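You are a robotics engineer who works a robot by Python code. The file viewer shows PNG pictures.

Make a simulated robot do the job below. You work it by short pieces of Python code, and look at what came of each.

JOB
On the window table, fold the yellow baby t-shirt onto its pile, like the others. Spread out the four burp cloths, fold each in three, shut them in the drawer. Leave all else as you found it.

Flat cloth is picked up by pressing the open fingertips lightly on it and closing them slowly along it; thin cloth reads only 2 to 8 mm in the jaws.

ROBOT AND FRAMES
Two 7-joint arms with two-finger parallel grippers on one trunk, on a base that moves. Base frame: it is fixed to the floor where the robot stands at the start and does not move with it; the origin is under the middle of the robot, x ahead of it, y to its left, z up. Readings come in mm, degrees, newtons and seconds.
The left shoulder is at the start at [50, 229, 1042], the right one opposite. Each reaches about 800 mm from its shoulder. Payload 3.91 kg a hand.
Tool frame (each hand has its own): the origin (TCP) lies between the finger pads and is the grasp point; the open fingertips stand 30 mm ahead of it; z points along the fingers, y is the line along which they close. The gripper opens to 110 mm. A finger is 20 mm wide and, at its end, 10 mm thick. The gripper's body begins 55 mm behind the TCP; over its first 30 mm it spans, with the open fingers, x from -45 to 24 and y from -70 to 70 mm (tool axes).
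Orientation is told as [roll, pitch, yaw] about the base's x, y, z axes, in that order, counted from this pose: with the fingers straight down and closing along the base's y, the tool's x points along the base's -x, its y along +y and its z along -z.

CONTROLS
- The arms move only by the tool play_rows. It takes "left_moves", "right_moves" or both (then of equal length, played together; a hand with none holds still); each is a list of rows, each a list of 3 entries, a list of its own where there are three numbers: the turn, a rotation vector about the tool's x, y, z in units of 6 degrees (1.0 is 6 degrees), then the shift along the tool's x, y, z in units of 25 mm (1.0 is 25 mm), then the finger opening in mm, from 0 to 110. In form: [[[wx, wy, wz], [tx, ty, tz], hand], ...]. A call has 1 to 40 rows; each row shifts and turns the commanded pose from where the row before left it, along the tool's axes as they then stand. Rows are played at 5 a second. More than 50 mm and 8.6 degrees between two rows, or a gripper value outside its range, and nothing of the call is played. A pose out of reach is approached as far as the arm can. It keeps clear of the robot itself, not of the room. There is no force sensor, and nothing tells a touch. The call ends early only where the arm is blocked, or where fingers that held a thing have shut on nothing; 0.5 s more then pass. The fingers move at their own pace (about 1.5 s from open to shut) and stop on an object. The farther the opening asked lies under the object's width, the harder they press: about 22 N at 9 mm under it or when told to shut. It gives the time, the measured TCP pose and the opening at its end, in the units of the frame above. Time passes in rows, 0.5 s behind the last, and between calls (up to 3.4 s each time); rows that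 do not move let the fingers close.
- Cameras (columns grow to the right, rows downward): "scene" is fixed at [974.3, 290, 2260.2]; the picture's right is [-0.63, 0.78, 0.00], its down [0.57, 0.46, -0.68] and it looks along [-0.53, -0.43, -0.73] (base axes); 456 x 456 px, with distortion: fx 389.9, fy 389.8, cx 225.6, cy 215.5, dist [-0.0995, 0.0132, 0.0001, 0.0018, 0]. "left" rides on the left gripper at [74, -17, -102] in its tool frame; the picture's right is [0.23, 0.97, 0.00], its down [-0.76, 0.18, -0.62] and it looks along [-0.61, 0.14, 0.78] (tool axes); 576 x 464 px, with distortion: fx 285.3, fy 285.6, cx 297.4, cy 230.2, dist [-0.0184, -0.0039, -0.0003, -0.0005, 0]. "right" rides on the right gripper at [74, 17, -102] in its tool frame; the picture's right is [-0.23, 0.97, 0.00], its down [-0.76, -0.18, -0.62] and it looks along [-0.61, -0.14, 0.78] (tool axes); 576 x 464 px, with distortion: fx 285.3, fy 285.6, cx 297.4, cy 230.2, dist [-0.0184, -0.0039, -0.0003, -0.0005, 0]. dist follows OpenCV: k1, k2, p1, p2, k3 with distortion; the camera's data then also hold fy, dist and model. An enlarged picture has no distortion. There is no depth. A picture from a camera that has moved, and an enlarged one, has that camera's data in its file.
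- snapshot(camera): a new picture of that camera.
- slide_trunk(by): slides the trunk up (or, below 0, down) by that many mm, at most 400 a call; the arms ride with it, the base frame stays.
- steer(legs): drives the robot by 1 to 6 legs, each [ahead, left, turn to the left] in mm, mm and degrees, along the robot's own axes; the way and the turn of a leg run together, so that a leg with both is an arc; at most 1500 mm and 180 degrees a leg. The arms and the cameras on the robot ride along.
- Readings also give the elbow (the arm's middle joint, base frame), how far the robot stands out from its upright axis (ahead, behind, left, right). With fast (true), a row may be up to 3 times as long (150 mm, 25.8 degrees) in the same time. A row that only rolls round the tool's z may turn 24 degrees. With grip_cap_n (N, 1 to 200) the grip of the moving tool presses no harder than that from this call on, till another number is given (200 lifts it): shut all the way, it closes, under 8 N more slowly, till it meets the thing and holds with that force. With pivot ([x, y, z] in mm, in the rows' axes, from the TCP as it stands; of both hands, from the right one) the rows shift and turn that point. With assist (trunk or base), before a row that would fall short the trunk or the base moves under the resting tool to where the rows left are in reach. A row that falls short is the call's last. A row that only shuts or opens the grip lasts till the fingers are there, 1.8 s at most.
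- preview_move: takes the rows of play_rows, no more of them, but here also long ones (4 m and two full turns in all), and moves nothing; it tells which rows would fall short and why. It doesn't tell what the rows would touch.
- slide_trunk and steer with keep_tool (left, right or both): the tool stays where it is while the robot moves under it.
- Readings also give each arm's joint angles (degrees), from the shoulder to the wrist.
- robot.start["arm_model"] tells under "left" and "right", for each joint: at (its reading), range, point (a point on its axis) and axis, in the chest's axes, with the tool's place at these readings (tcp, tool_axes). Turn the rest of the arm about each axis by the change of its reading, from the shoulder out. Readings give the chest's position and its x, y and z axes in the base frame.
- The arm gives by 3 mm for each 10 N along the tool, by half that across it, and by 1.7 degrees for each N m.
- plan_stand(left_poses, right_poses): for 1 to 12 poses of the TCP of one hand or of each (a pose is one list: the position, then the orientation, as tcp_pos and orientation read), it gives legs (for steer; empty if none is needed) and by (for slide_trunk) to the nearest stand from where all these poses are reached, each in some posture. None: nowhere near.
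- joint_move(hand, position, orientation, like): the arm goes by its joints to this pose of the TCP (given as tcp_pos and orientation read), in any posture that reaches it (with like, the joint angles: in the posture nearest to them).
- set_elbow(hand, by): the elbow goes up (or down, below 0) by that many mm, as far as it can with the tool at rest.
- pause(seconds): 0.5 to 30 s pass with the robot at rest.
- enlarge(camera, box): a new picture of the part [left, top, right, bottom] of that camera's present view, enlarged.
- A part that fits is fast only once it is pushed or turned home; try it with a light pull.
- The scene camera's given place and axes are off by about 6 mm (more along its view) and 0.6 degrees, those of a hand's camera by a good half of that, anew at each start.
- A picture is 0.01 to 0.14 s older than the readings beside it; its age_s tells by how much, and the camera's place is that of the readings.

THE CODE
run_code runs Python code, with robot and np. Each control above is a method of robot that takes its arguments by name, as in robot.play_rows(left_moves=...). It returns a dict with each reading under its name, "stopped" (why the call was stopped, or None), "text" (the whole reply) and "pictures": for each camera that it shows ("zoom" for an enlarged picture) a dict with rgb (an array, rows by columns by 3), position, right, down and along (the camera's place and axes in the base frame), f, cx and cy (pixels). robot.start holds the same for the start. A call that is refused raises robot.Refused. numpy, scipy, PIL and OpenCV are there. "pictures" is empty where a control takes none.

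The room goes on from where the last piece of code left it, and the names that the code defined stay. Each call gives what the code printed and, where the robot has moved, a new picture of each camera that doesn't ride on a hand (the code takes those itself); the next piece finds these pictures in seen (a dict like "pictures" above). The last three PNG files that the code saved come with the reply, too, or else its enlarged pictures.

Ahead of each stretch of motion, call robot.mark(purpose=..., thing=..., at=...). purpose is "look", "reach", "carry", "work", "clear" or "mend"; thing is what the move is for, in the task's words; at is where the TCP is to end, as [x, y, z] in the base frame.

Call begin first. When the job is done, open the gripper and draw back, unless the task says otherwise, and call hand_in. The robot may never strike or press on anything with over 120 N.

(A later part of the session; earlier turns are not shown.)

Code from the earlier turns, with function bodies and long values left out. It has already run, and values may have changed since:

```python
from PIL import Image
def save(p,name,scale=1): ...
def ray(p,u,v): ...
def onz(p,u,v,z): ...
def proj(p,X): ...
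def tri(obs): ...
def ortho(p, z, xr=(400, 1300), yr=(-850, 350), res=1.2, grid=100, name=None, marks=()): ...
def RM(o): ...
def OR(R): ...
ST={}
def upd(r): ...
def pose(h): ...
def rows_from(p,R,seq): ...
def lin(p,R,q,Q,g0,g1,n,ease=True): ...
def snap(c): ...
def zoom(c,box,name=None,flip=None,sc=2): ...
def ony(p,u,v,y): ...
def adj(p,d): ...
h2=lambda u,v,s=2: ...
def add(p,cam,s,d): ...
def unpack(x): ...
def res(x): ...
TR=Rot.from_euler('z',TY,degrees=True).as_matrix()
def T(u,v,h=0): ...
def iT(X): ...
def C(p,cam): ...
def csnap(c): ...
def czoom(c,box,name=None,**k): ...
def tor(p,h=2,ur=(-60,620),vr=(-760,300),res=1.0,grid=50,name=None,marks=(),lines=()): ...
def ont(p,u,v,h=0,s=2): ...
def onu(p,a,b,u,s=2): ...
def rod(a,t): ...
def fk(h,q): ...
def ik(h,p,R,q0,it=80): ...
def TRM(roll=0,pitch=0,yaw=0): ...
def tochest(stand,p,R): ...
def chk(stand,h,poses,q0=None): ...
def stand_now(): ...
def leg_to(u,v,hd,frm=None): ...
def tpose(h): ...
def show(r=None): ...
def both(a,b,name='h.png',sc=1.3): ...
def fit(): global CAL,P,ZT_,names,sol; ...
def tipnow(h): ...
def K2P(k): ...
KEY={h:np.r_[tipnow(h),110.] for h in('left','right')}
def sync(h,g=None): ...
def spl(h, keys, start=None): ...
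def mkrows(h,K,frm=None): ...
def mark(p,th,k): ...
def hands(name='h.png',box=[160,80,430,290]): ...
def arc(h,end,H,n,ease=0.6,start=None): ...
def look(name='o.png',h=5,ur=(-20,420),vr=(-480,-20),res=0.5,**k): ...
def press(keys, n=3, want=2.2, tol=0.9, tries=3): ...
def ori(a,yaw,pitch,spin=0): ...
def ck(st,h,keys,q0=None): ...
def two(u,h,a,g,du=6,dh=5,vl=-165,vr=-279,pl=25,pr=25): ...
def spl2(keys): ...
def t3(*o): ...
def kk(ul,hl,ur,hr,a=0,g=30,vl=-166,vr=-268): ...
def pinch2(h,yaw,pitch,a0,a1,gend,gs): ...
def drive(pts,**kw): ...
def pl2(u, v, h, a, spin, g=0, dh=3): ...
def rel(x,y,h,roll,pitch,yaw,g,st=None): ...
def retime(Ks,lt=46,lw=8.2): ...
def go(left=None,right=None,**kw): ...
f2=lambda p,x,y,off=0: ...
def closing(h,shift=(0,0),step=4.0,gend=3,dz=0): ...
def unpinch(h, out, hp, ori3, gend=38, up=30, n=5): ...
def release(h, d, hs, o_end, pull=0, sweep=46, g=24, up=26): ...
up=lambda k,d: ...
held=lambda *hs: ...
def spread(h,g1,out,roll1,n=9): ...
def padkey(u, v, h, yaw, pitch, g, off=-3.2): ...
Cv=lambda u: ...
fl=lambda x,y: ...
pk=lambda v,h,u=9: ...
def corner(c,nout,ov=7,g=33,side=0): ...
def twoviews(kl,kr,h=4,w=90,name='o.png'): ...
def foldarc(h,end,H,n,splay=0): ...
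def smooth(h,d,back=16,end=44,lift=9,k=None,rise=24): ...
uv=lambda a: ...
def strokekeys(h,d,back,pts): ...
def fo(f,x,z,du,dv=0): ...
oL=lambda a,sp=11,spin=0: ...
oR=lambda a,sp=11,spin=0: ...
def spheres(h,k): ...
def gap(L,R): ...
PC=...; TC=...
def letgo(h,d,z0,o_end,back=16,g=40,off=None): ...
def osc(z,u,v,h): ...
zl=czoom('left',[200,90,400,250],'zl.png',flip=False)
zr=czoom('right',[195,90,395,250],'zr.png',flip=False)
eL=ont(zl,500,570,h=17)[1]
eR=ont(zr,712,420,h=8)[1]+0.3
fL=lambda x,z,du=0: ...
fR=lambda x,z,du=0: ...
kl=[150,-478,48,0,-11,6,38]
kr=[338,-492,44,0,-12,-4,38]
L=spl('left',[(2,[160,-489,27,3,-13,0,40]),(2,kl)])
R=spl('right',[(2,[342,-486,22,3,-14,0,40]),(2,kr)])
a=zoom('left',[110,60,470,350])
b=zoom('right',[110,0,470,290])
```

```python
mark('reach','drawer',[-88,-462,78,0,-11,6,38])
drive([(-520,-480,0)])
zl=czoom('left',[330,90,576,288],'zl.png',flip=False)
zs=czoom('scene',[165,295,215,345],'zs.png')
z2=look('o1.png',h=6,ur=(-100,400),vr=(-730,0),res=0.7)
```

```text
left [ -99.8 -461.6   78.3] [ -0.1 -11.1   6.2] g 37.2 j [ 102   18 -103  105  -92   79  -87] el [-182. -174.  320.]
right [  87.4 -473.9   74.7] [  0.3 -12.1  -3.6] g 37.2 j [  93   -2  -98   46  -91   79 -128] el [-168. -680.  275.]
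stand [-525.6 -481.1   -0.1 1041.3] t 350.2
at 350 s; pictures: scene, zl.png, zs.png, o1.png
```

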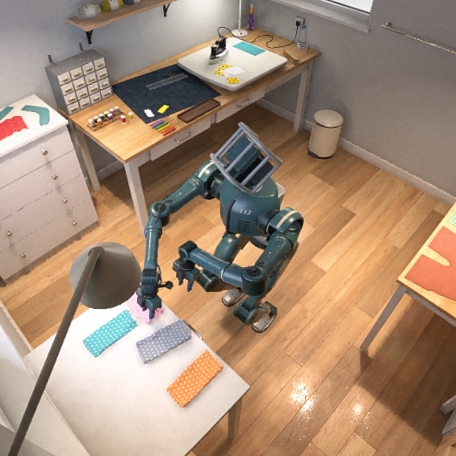

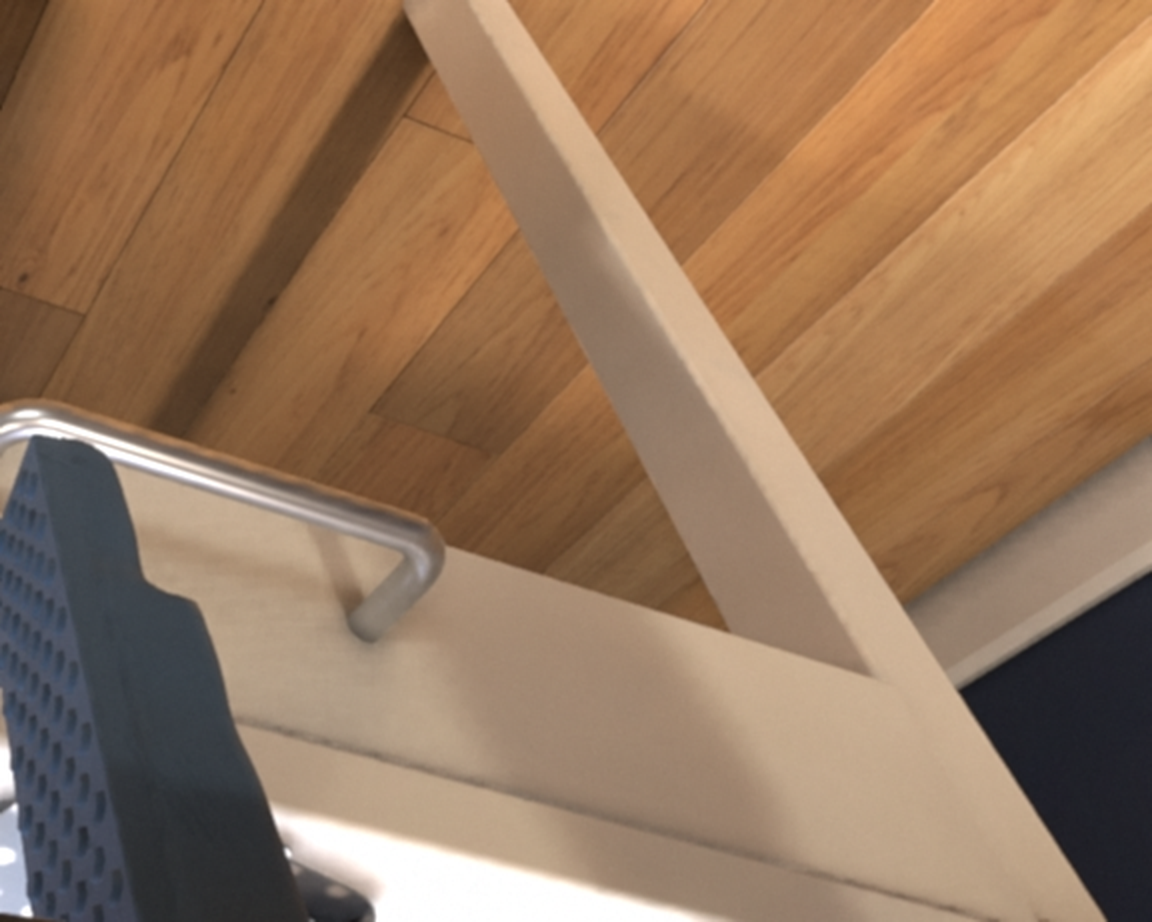

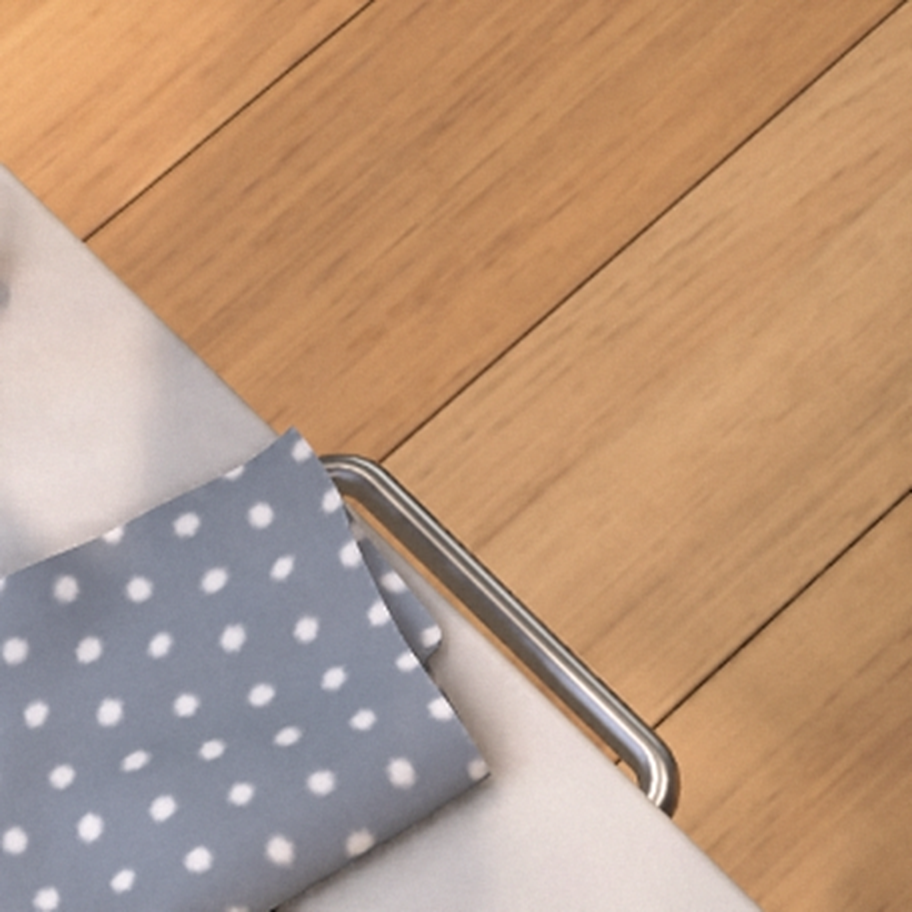

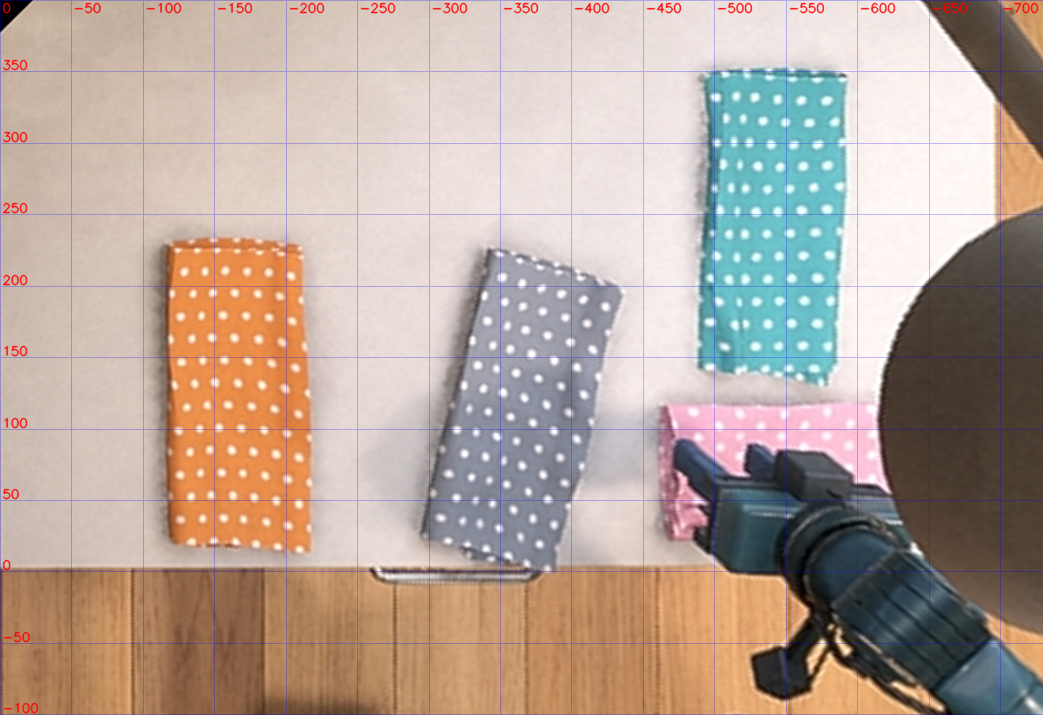

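```python
print(t3((zl,(425,542)),(zs,(660,768))),t3((zl,(28,416)),(zs,(355,468))))
for h in(-60,-65,-70,-75):
    print(h,'bar',ont(zl,230,478,h=h).round(1),ont(zs,520,622,h=h).round(1),'root',ont(zl,366,625,h=h).round(1),'bend',ont(zl,425,542,h=h).round(1))
for u in(3,6,9): print(u,'top edge',onu(zl,450,855,u).round(1),'seam',onu(zl,450,775,u).round(1),'bottom',onu(zl,600,591,u).round(1),'root',onu(zl,366,625,u).round(1),'corner',onu(zl,895,680,u).round(1))
a=snap('left');b=snap('right');both(a,b)
```

```text
(array([ -24.7, -294.5,  -68.8]), [0.0, 0.0]) (array([ -25. , -402. ,  -68.8]), [0.5, 0.5])
-60 bar [ -31.9 -354.8  -60. ] [ -23.6 -341.3  -60. ] root [  -1.3 -297.   -60. ] bend [ -30.9 -301.9  -60. ]
-65 bar [ -28.3 -351.8  -65. ] [ -25.  -343.2  -65. ] root [   2.9 -292.7  -65. ] bend [ -27.4 -297.7  -65. ]
-70 bar [ -24.7 -348.8  -70. ] [ -26.4 -345.2  -70. ] root [   7.2 -288.5  -70. ] bend [ -23.8 -293.5  -70. ]
-75 bar [ -21.2 -345.8  -75. ] [ -27.9 -347.2  -75. ] root [  11.4 -284.2  -75. ] bend [ -20.2 -289.4  -75. ]
3 top edge [   3.  -287.6    3.4] seam [   3.  -280.3  -20.8] bottom [   3.  -200.2 -109.8] root [   3.  -292.6  -65.1] corner [   3.   -84.9 -111.2]
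6 top edge [   6.  -284.5    0.9] seam [   6.  -277.1  -23.6] bottom [   6.  -195.7 -114. ] root [   6.  -289.6  -68.6] corner [   6.   -78.7 -115.5]
9 top edge [   9.  -281.4   -1.6] seam [   9.  -273.8  -26.5] bottom [   9.  -191.3 -118.2] root [   9.  -286.6  -72.2] corner [   9.   -72.5 -119.7]
at 350 s; pictures: h.png
```

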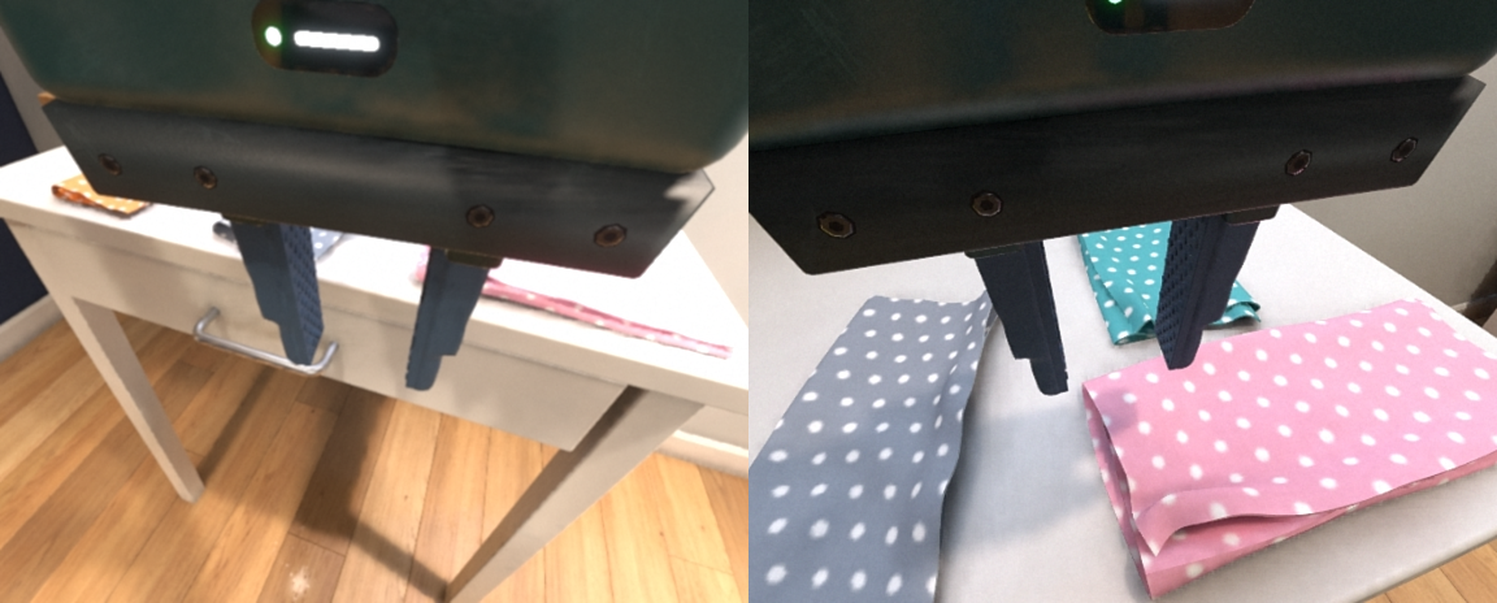

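```python
oD=ori(-38,90,0);fd=np.array([np.sin(np.radians(38)),0,-np.cos(np.radians(38))])
bar=np.array([-25.5,-349,-69]);kg=[*(bar+14*fd),*oD,23];kp=[*(bar-16*fd),*oD,23]
kr=[-80,-600,78,*oR(0),36]
L=spl('left',[(7,[-92,-372,30,*ori(-18,52,-4),30]),(7,kp)]);R=spl('right',[(7,[20,-590,78,0,0,-45,36]),(7,kr)])
print(gap(L,R))
ck(stand_now(),'left',[kp,kg,[kg[0]-165,*kg[1:]]])
if gap(L,R).min()>10:
    mark('reach','drawer',kg)
    r=go(left=L,right=R)
    zl=czoom('left',[160,60,440,285],'zl.png',flip=False)
```

```text
[ 27  20  13  23  47  72  88  99 113 116 123 134 144 148]
   left [ -35. -349.  -56.  -38.    0.   90.] err 0 [  81   40 -108  118 -148   72    5] wrist [ 354.  133. -143.] elb [297. 412. -47.]
   left [ -17. -349.  -80.  -38.    0.   90.] err 0 [  78   38 -109  112 -150   68    4] wrist [ 373.  133. -167.] elb [300. 404. -58.]
   left [-182. -349.  -80.  -38.    0.   90.] err 0 [  84   33 -130  139 -162   88   34] wrist [ 208.  132. -166.] elb [316. 383. -41.]
left 15 rows, max step 19.8 7.8
right 15 rows, max step 24.5 7.8
left tip [ -34.9 -349.1  -58.   -38.1    0.    89.9] err [ 0.4 -0.1 -1.6 -0.1  0.  -0.1] g 22.1
right tip [ -78.9 -599.9   76.9   -0.1   11.   -90.2] err [ 1.1  0.1 -1.1 -0.1  0.  -0.2] g 37.2
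at 354 s; pictures: scene, zl.png
```

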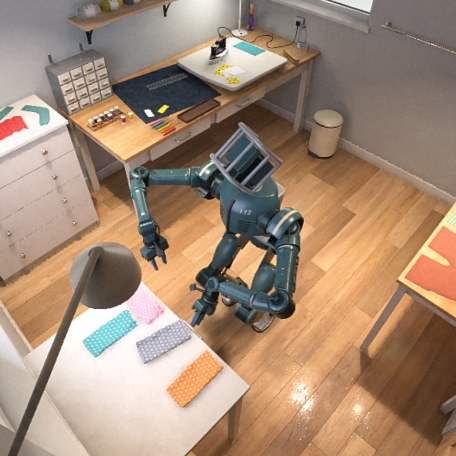

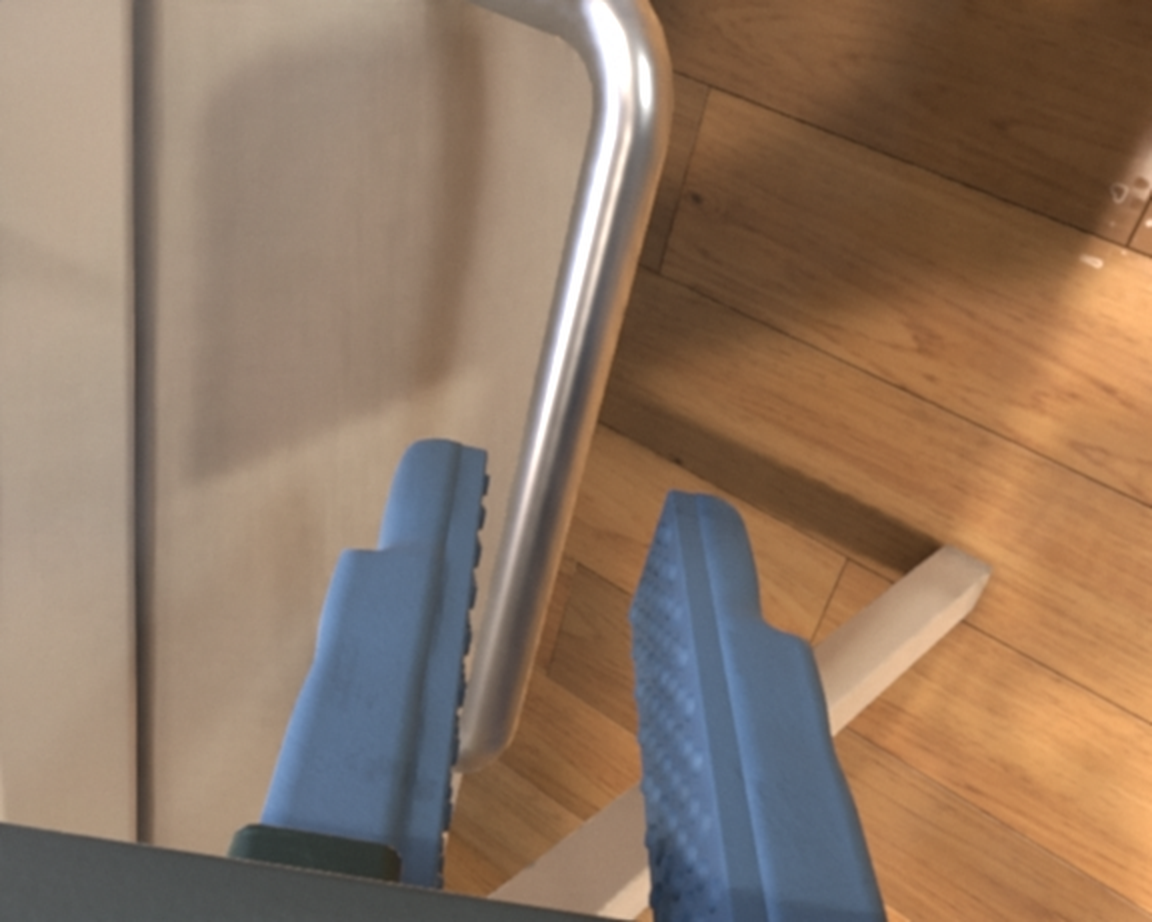

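```python
p,Rm=pose('left')
for px in[(537,520),(590,300),(500,680)]:
    for h in(-66,-69,-72):
        X=ont(zl,*px,h=h);print(px,X.round(1),((T(*X)-p)@Rm).round(1))
for px in[(487,452),(672,492)]:
    r_=np.ravel(ray(zl,*h2(*px,2)))@Rm;o=(np.array(zl['position'])-p)@Rm;print('pad corner',(o+r_*((30-o[2])/r_[2])).round(1))
```

```text
(537, 520) [ -25.3 -344.2  -66. ] [-4.9 -2.6 42.2]
(537, 520) [ -23.4 -342.3  -69. ] [-6.8 -2.3 45.7]
(537, 520) [ -21.5 -340.3  -72. ] [-8.8 -1.9 49.3]
(590, 300) [ -25.2 -376.7  -66. ] [27.6 -2.8 42.3]
(590, 300) [ -23.3 -375.5  -69. ] [26.4 -2.4 45.8]
(590, 300) [ -21.4 -374.3  -72. ] [25.2 -2.  49.4]
(500, 680) [ -25.7 -314.8  -66. ] [-34.3  -2.3  42. ]
(500, 680) [ -23.8 -312.1  -69. ] [-37.   -1.9  45.5]
(500, 680) [ -21.9 -309.4  -72. ] [-39.7  -1.5  49. ]
pad corner [ 10.1 -12.1  30. ]
pad corner [ 9.9 12.3 30. ]
at 354 s; pictures: none, as the robot has not moved
```

```python
tp=tipnow('left')[:3]+29.5*fd+2.3*np.array([0.788,0,0.616])
kg=[tp[0],-349,tp[2],*oD,23];print(kg)
K=spl('left',[(3,kg)]);kc=list(kg);kc[6]=0
r=go(left=np.vstack([K,[kc]]),quiet=True)
print(ST['left_grip_width'])
if 5<ST['left_grip_width']<14:
    ke=list(kc);ke[0]-=160
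    k1=list(kc);k1[0]-=14
    mark('work','drawer',ke)
    r=go(left=spl('left',[(3,k1),(10,ke)]))
    zl=czoom('left',[60,40,516,404],'zl.png',flip=False)
    z2=look('o1.png',h=-105,ur=(-260,100),vr=(-730,0),res=0.7)
    Image.fromarray(snap('right')['rgb']).resize((1152,928)).save('zr.png')
```

```text
[np.float64(-14.950155430296547), -349, np.float64(-79.83756789023845), np.float64(-38.00000000000001), np.float64(0.0), np.float64(90.0), 23]
left tip [ -13.5 -349.4  -80.4  -38.1    0.3   90.2] err [ 1.5 -0.4 -0.6 -0.1  0.3  0.2] g 9.8
9.8
left 13 rows, max step 20.4 0
left tip [-166.8 -348.8  -81.5  -38.9    0.1   90.3] err [ 8.1  0.2 -1.7 -0.9  0.1  0.3] g 9.8
at 358 s; pictures: scene, zl.png, o1.png, zr.png
```

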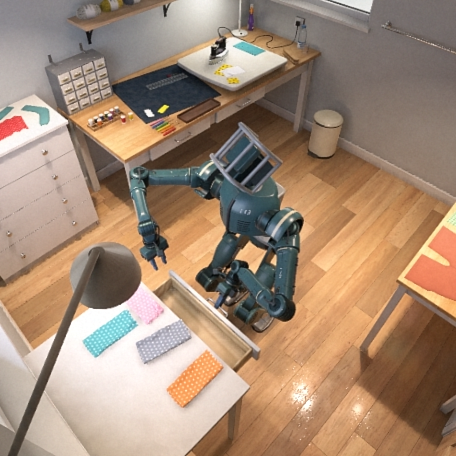

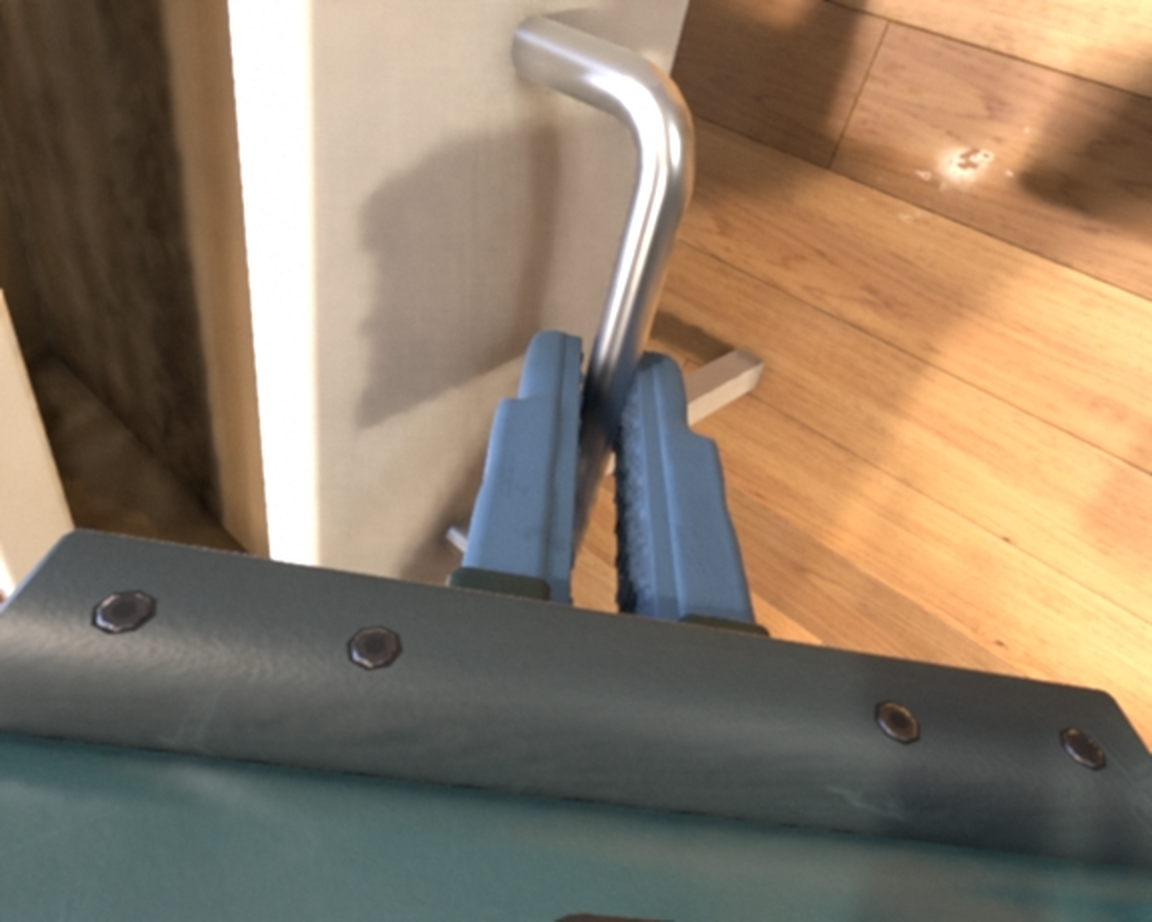

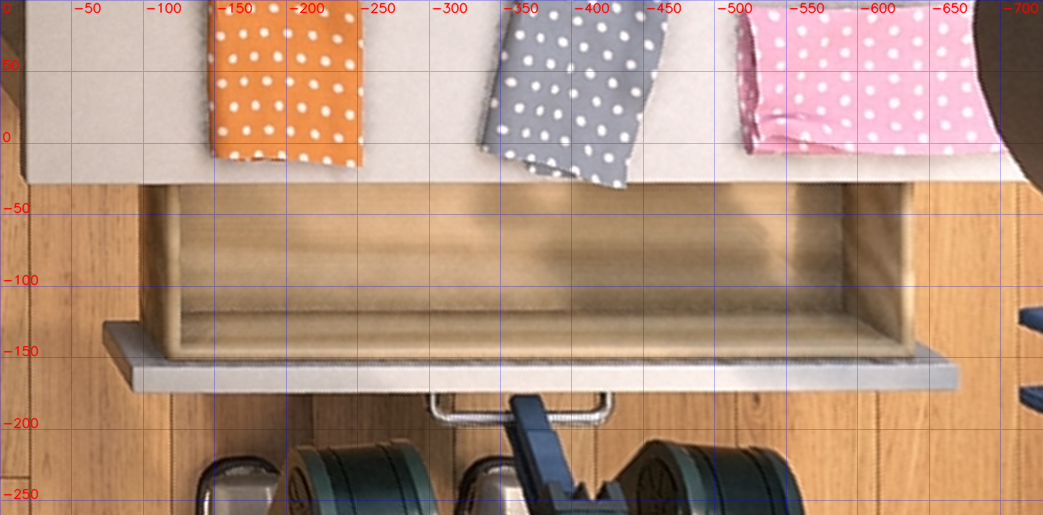

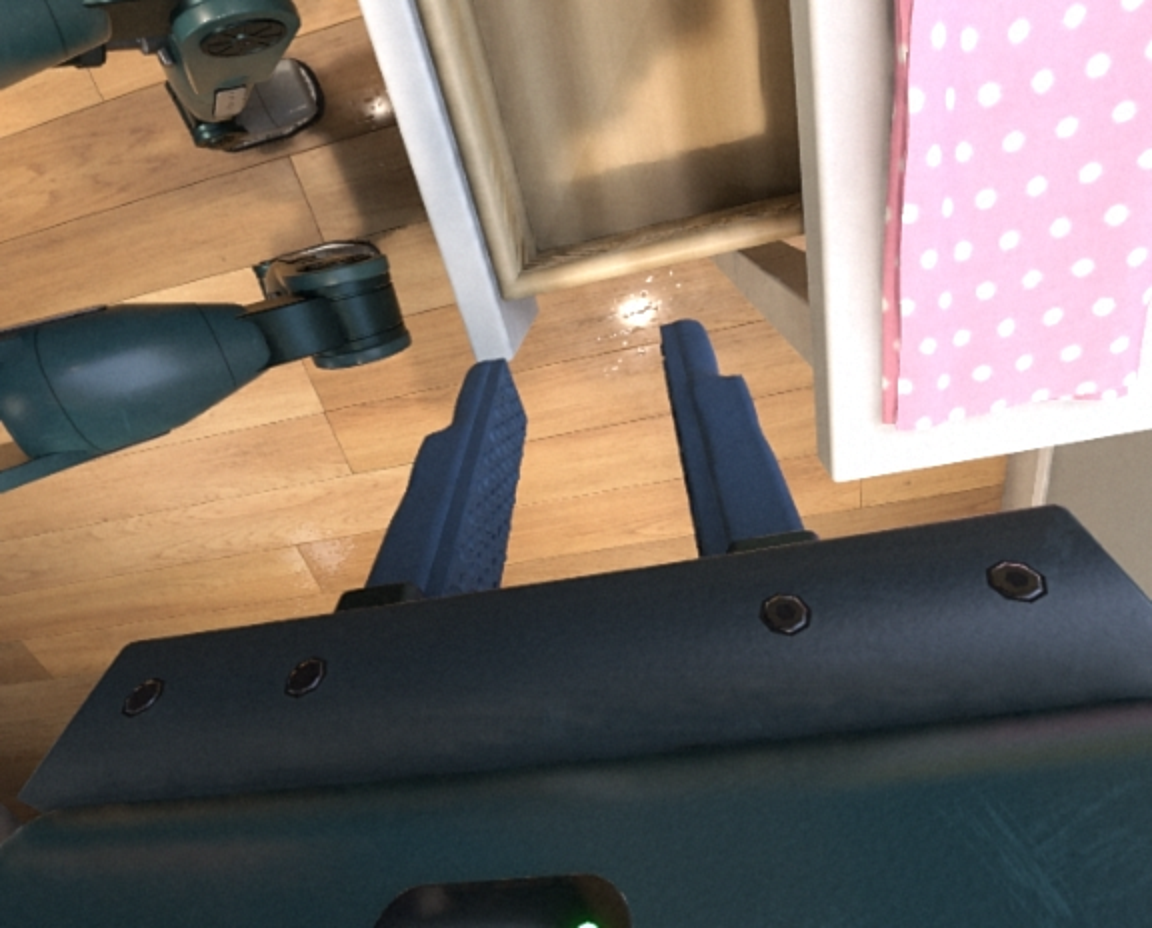

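```python
pr=C(snap('right'),'right')
zs=czoom('scene',[135,255,275,395],'zs.png')
for n,a,b in[('floor corner',(537,252),(-119,-590)),('top inner',(521,270),(-139,-631)),('top outer',(504,297),(-149,-640)),('front panel corner',(474,360),(-173,-670))]:
    X,e=t3((pr,a),(zs,osc(zs,*b,-105)));print(n,X.round(1),np.round(e,1))
zr=czoom('right',[200,40,420,216],'zr.png',flip=False)
print(stand_now(),ST['stands out'])
```

```text
floor corner [-116.6 -586.8  -98.8] [0.4 0.4]
top inner [-111.3 -584.7  -23.9] [0.6 0.6]
top outer [-121.5 -594.1  -25.3] [0.8 0.8]
front panel corner [-138.5 -614.   -10.6] [0.4 0.4]
[-525.5 -481.1   -0.1 1042. ] [510.0, 300.0, 480.0, 480.0]
at 358 s; pictures: zs.png, zr.png
```

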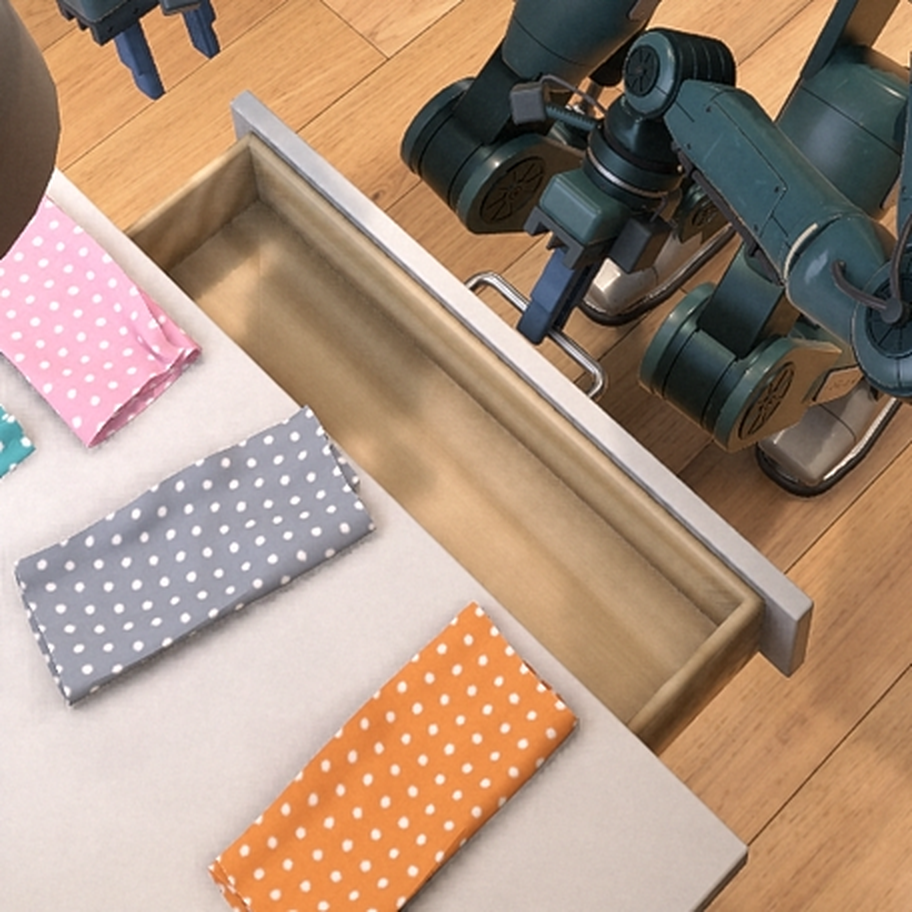

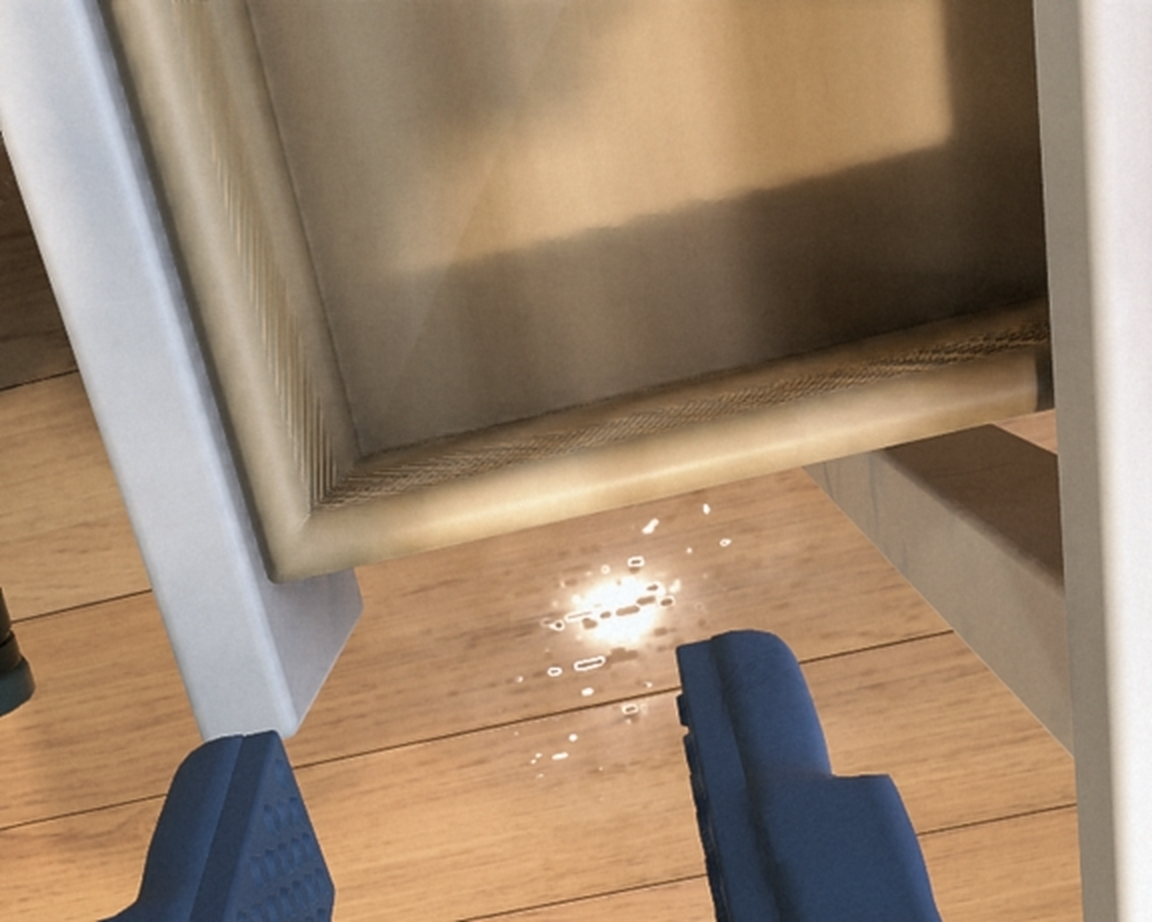

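```python
def hkey(ub,lean,g,d=14,hb=-68.8):
    a=np.radians(lean);return [ub+d*np.sin(a),-349,hb-d*np.cos(a),*ori(-lean,90,0),g]
K=np.array([hkey(-183.6-62*s,38-22*s,0) for s in(0.08,0.25,0.47,0.7,0.9,1)])
mark('work','drawer',K[-1])
r=go(left=K)
zl=czoom('left',[60,40,516,404],'zl.png',flip=False)
z2=look('o1.png',h=-102,ur=(-300,60),vr=(-730,0),res=0.7)
```

```text
left 6 rows, max step 13.0 5.1
left tip [-232.7 -349.   -81.1  -17.4    0.1   90.7] err [ 9.  -0.   1.1 -1.4  0.1  0.7] g 9.8
at 360 s; pictures: scene, zl.png, o1.png
```

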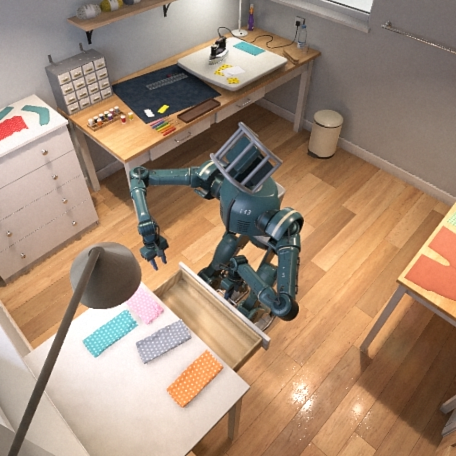

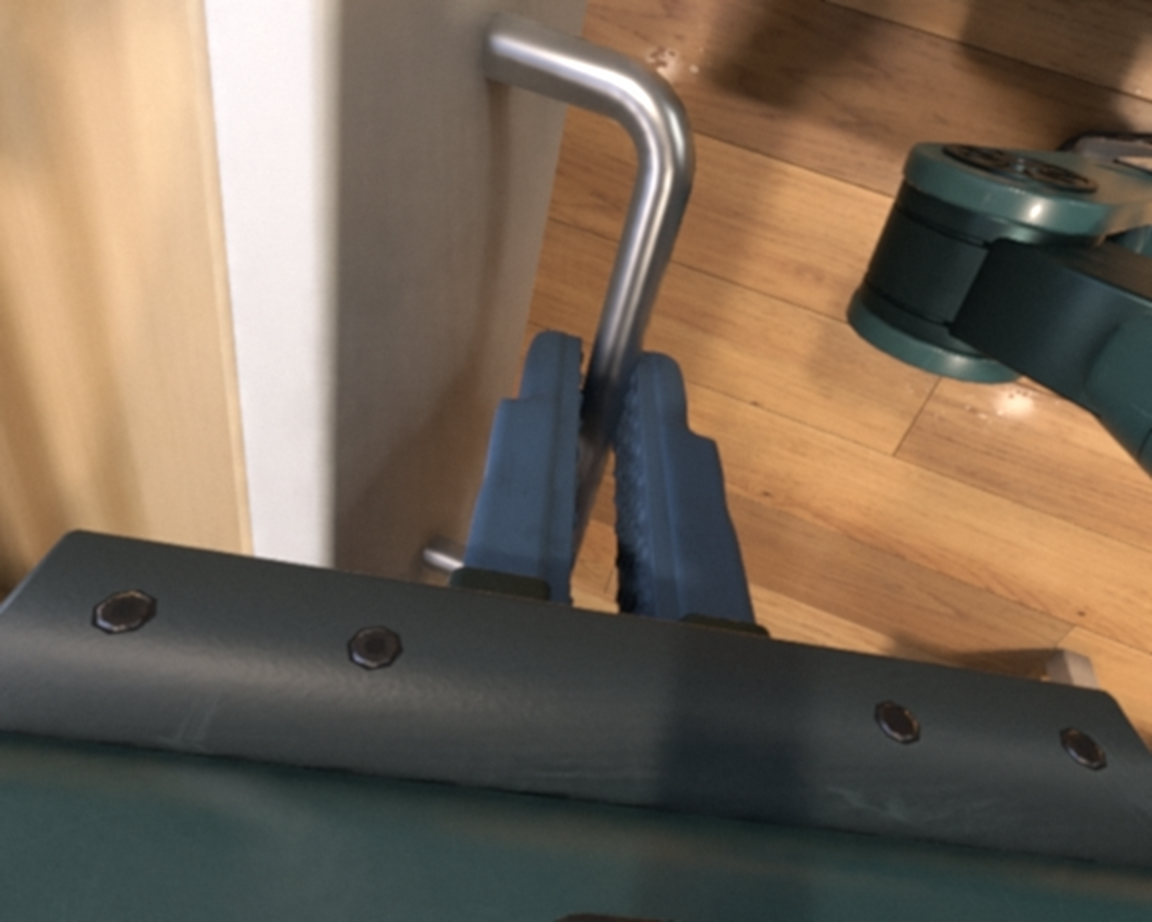

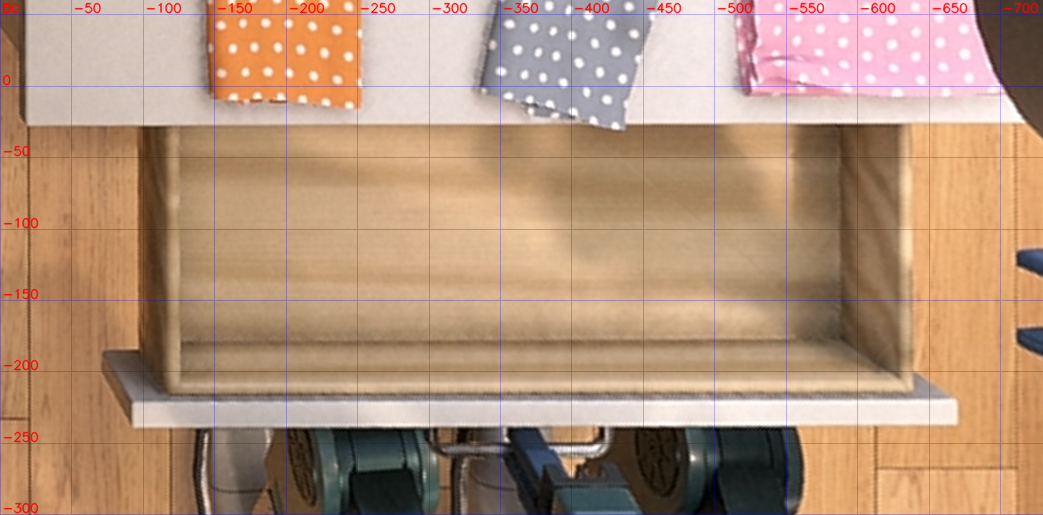

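```python
def onv(p,a,b,v,s=2):
    r=np.ravel(ray(p,*h2(a,b,s)))@TR;o=iT(p['position']);return o+r*((v-o[1])/r[1])
s_=stand_now()
X,e=t3((pr,(362,305)),(zs,(468,165)));print('R knee',X-[s_[0],s_[1],-781],e)
for lat in(-80,-100): print('R knee inner disc',onv(zs,505,190,s_[1]+lat)-[s_[0],s_[1],-781])
for lat in(190,210): print('L knee outer disc',onv(zs,768,405,s_[1]+lat)-[s_[0],s_[1],-781])
for lat in(-130,-150):
    print(lat,[(onv(pr,*q,s_[1]+lat)-[s_[0],s_[1],-781]).round() for q in[(362,305),(265,335),(130,375),(10,400)]])
zz=zoom('scene',[190,190,300,330],'zs2.png')
Image.fromarray(snap('left')['rgb']).resize((1152,928)).save('zl.png')
```

```text
R knee [ 172.2 -144.3  418.1] [0.4, 0.4]
R knee inner disc [187.6 -80.  468. ]
R knee inner disc [ 169.5 -100.   424.9]
L knee outer disc [150.5 190.  402.7]
L knee outer disc [178.7 210.  469. ]
-130 [array([ 230., -130.,  534.]), array([ 165., -130.,  574.]), array([  74., -130.,  614.]), array([ -67., -130.,  591.])]
-150 [array([ 149., -150.,  370.]), array([  60., -150.,  425.]), array([ -62., -150.,  479.]), array([-253., -150.,  448.])]
at 360 s; pictures: zs2.png, zl.png
```

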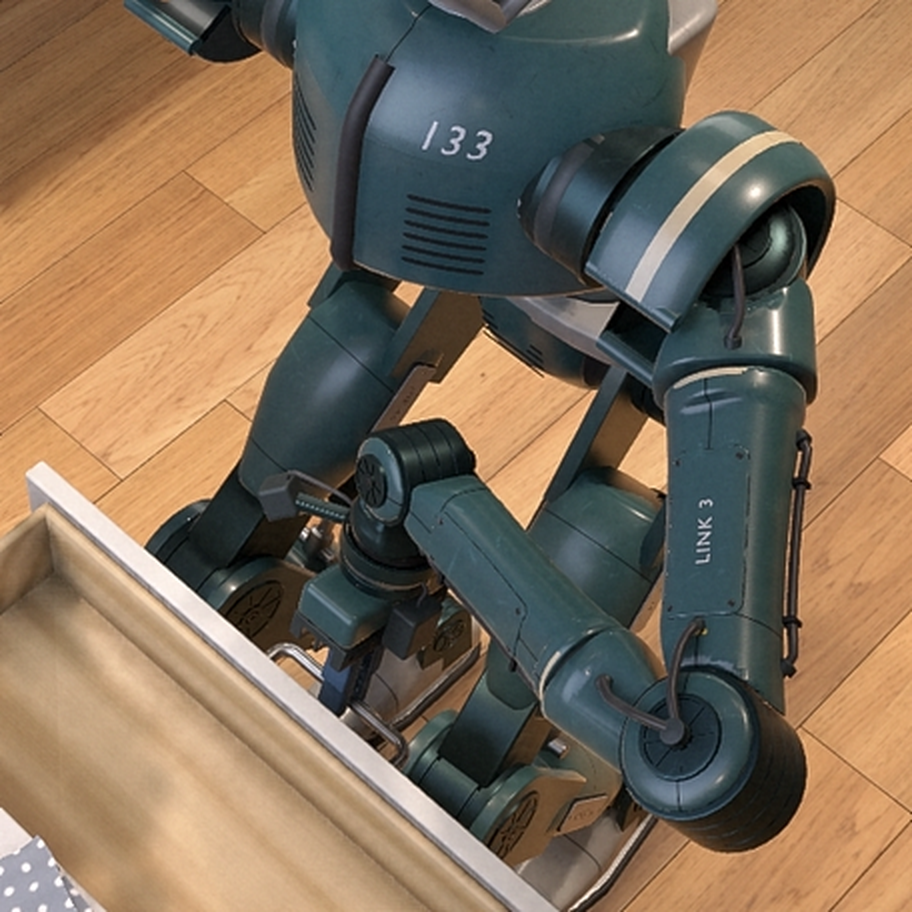

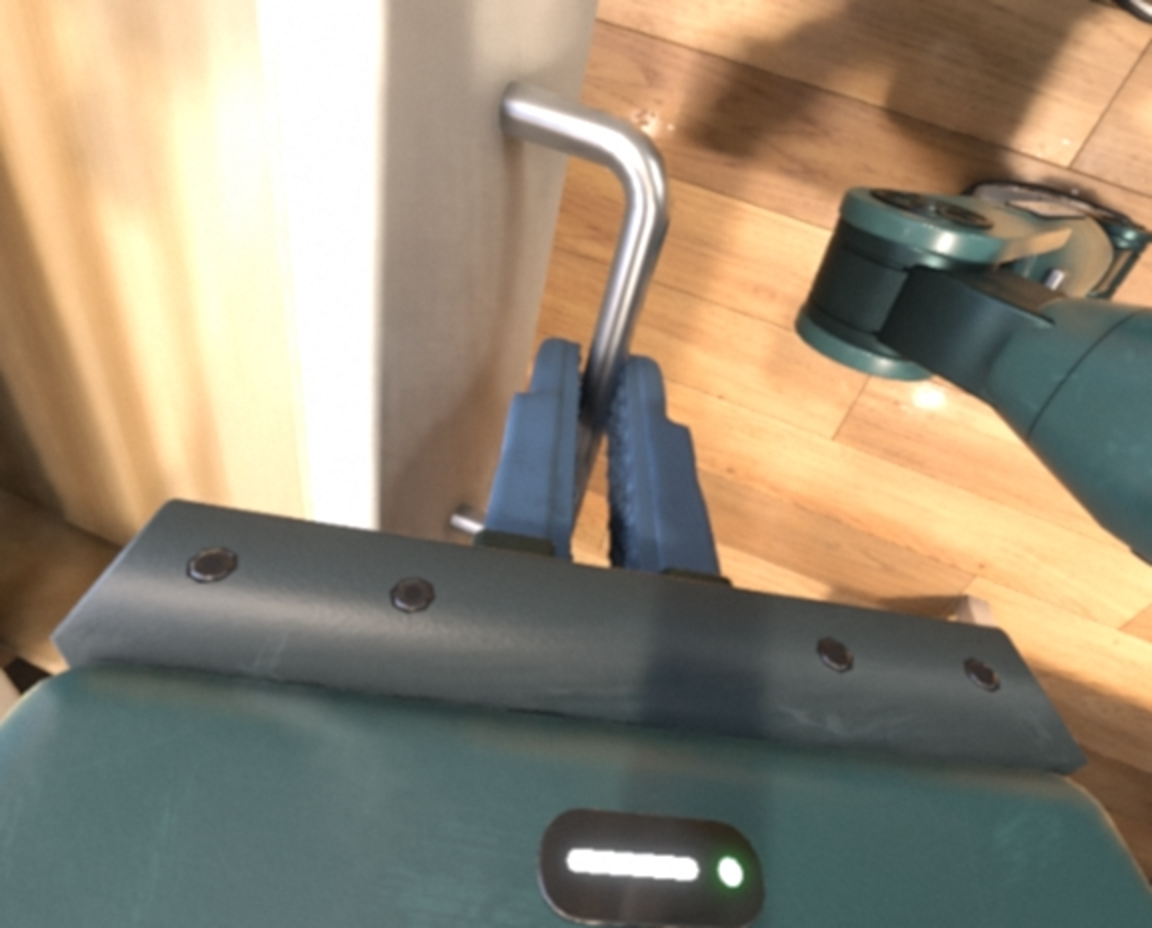

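```python
k0=hkey(-237.5,16,0);k1=hkey(-237.5,16,23);k2=hkey(-237.5,16,23,d=-30)
hl=[-100,-437,48,*oL(0,14),38];hr=[-100,-617,48,*oR(0,9),38]
L=np.vstack([[k0],[k1],spl('left',[(3,k2),(4,[-205,-372,35,*ori(-9,90,5),30]),(5,hl)],start=k1)])
R=np.vstack([[KEY['right']]*8,spl('right',[(6,hr)])])
print(gap(L,R))
mark('clear','drawer',hl)
r=go(left=L,right=R)
if r:
    mark('reach',PC,[40,-482,45,*oL(0),38])
    drive([(-385,-525,0)])
    kl=[48,-482,5,*oL(0,14),38];kr=[43,-660,1,*oR(0,9),38]
    twoviews(kl,kr,h=8,w=60)
    a=zoom('left',[160,60,440,285]);b=zoom('right',[160,60,440,285]);both(a,b)
```

```text
[210 210 208 203 198 188 173 149 126  99  65  36  20  17]
left 14 rows, max step 33.3 3.3
right 14 rows, max step 8.0 0.4
PREVIEW: left hand would fall short: row 5, 6 (row 5: joint 4 at its end (1 is at the shoulder); short by 18.0 mm and 0.0 degrees; another posture of the arm reaches the last pose; with assist the robot looks for a place from which the rows are in reach)
at 360 s; pictures: scene
```

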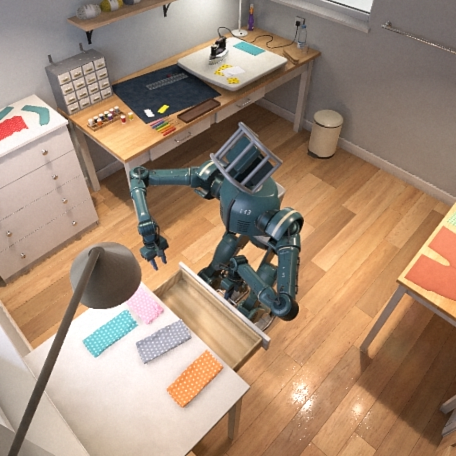

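```python
k0=hkey(-237.5,15,0);k1=hkey(-237.5,14,19)
L=np.vstack([[k0],[k1],spl('left',[(2,hkey(-238,8,19,d=-10)),(3,[-237,-352,-14,*ori(2,90,2),22]),(3,[-195,-380,32,*ori(2,90,7),30]),(4,hl)],start=k1)])
R=np.vstack([[KEY['right']]*8,spl('right',[(6,hr)])])
print(gap(L,R))
mark('clear','drawer',hl)
r=go(left=L,right=R)
if r:
    mark('reach',PC,[40,-482,45,*oL(0),38])
    drive([(-385,-525,0)])
    kl=[48,-482,5,*oL(0,14),38];kr=[43,-660,1,*oR(0,9),38]
    twoviews(kl,kr,h=8,w=60)
    a=zoom('left',[160,60,440,285]);b=zoom('right',[160,60,440,285]);both(a,b)
```

```text
[209 208 202 192 182 169 158 143 118  94  68  39  21  17]
left 14 rows, max step 36.2 4.2
right 14 rows, max step 8.0 0.4
left tip [ -98.4 -437.4   46.6    0.1   14.    90. ] err [ 1.6 -0.4 -1.4  0.1  0.  -0. ] g 37.9
right tip [ -98.9 -617.5   46.7   -0.1    8.9  -90.1] err [ 1.1 -0.5 -1.3 -0.1 -0.1 -0.1] g 37.2
left [  42.5 -470.6   75.4] [ 0.1 14.  90.3] g 37.9 j [ 91  32 -91 106 -85  76 -17] el [ -64. -144.  265.]
right [  43.4 -662.7   76.3] [ -0.2   8.9 -89.8] g 37.2 j [ 96  45 -97 110 -83  78 -26] el [-100. -955.  283.]
stand [-387.5 -523.     0.1 1041.8] t 364.9
at 365 s; pictures: scene, o.png, h.png
```

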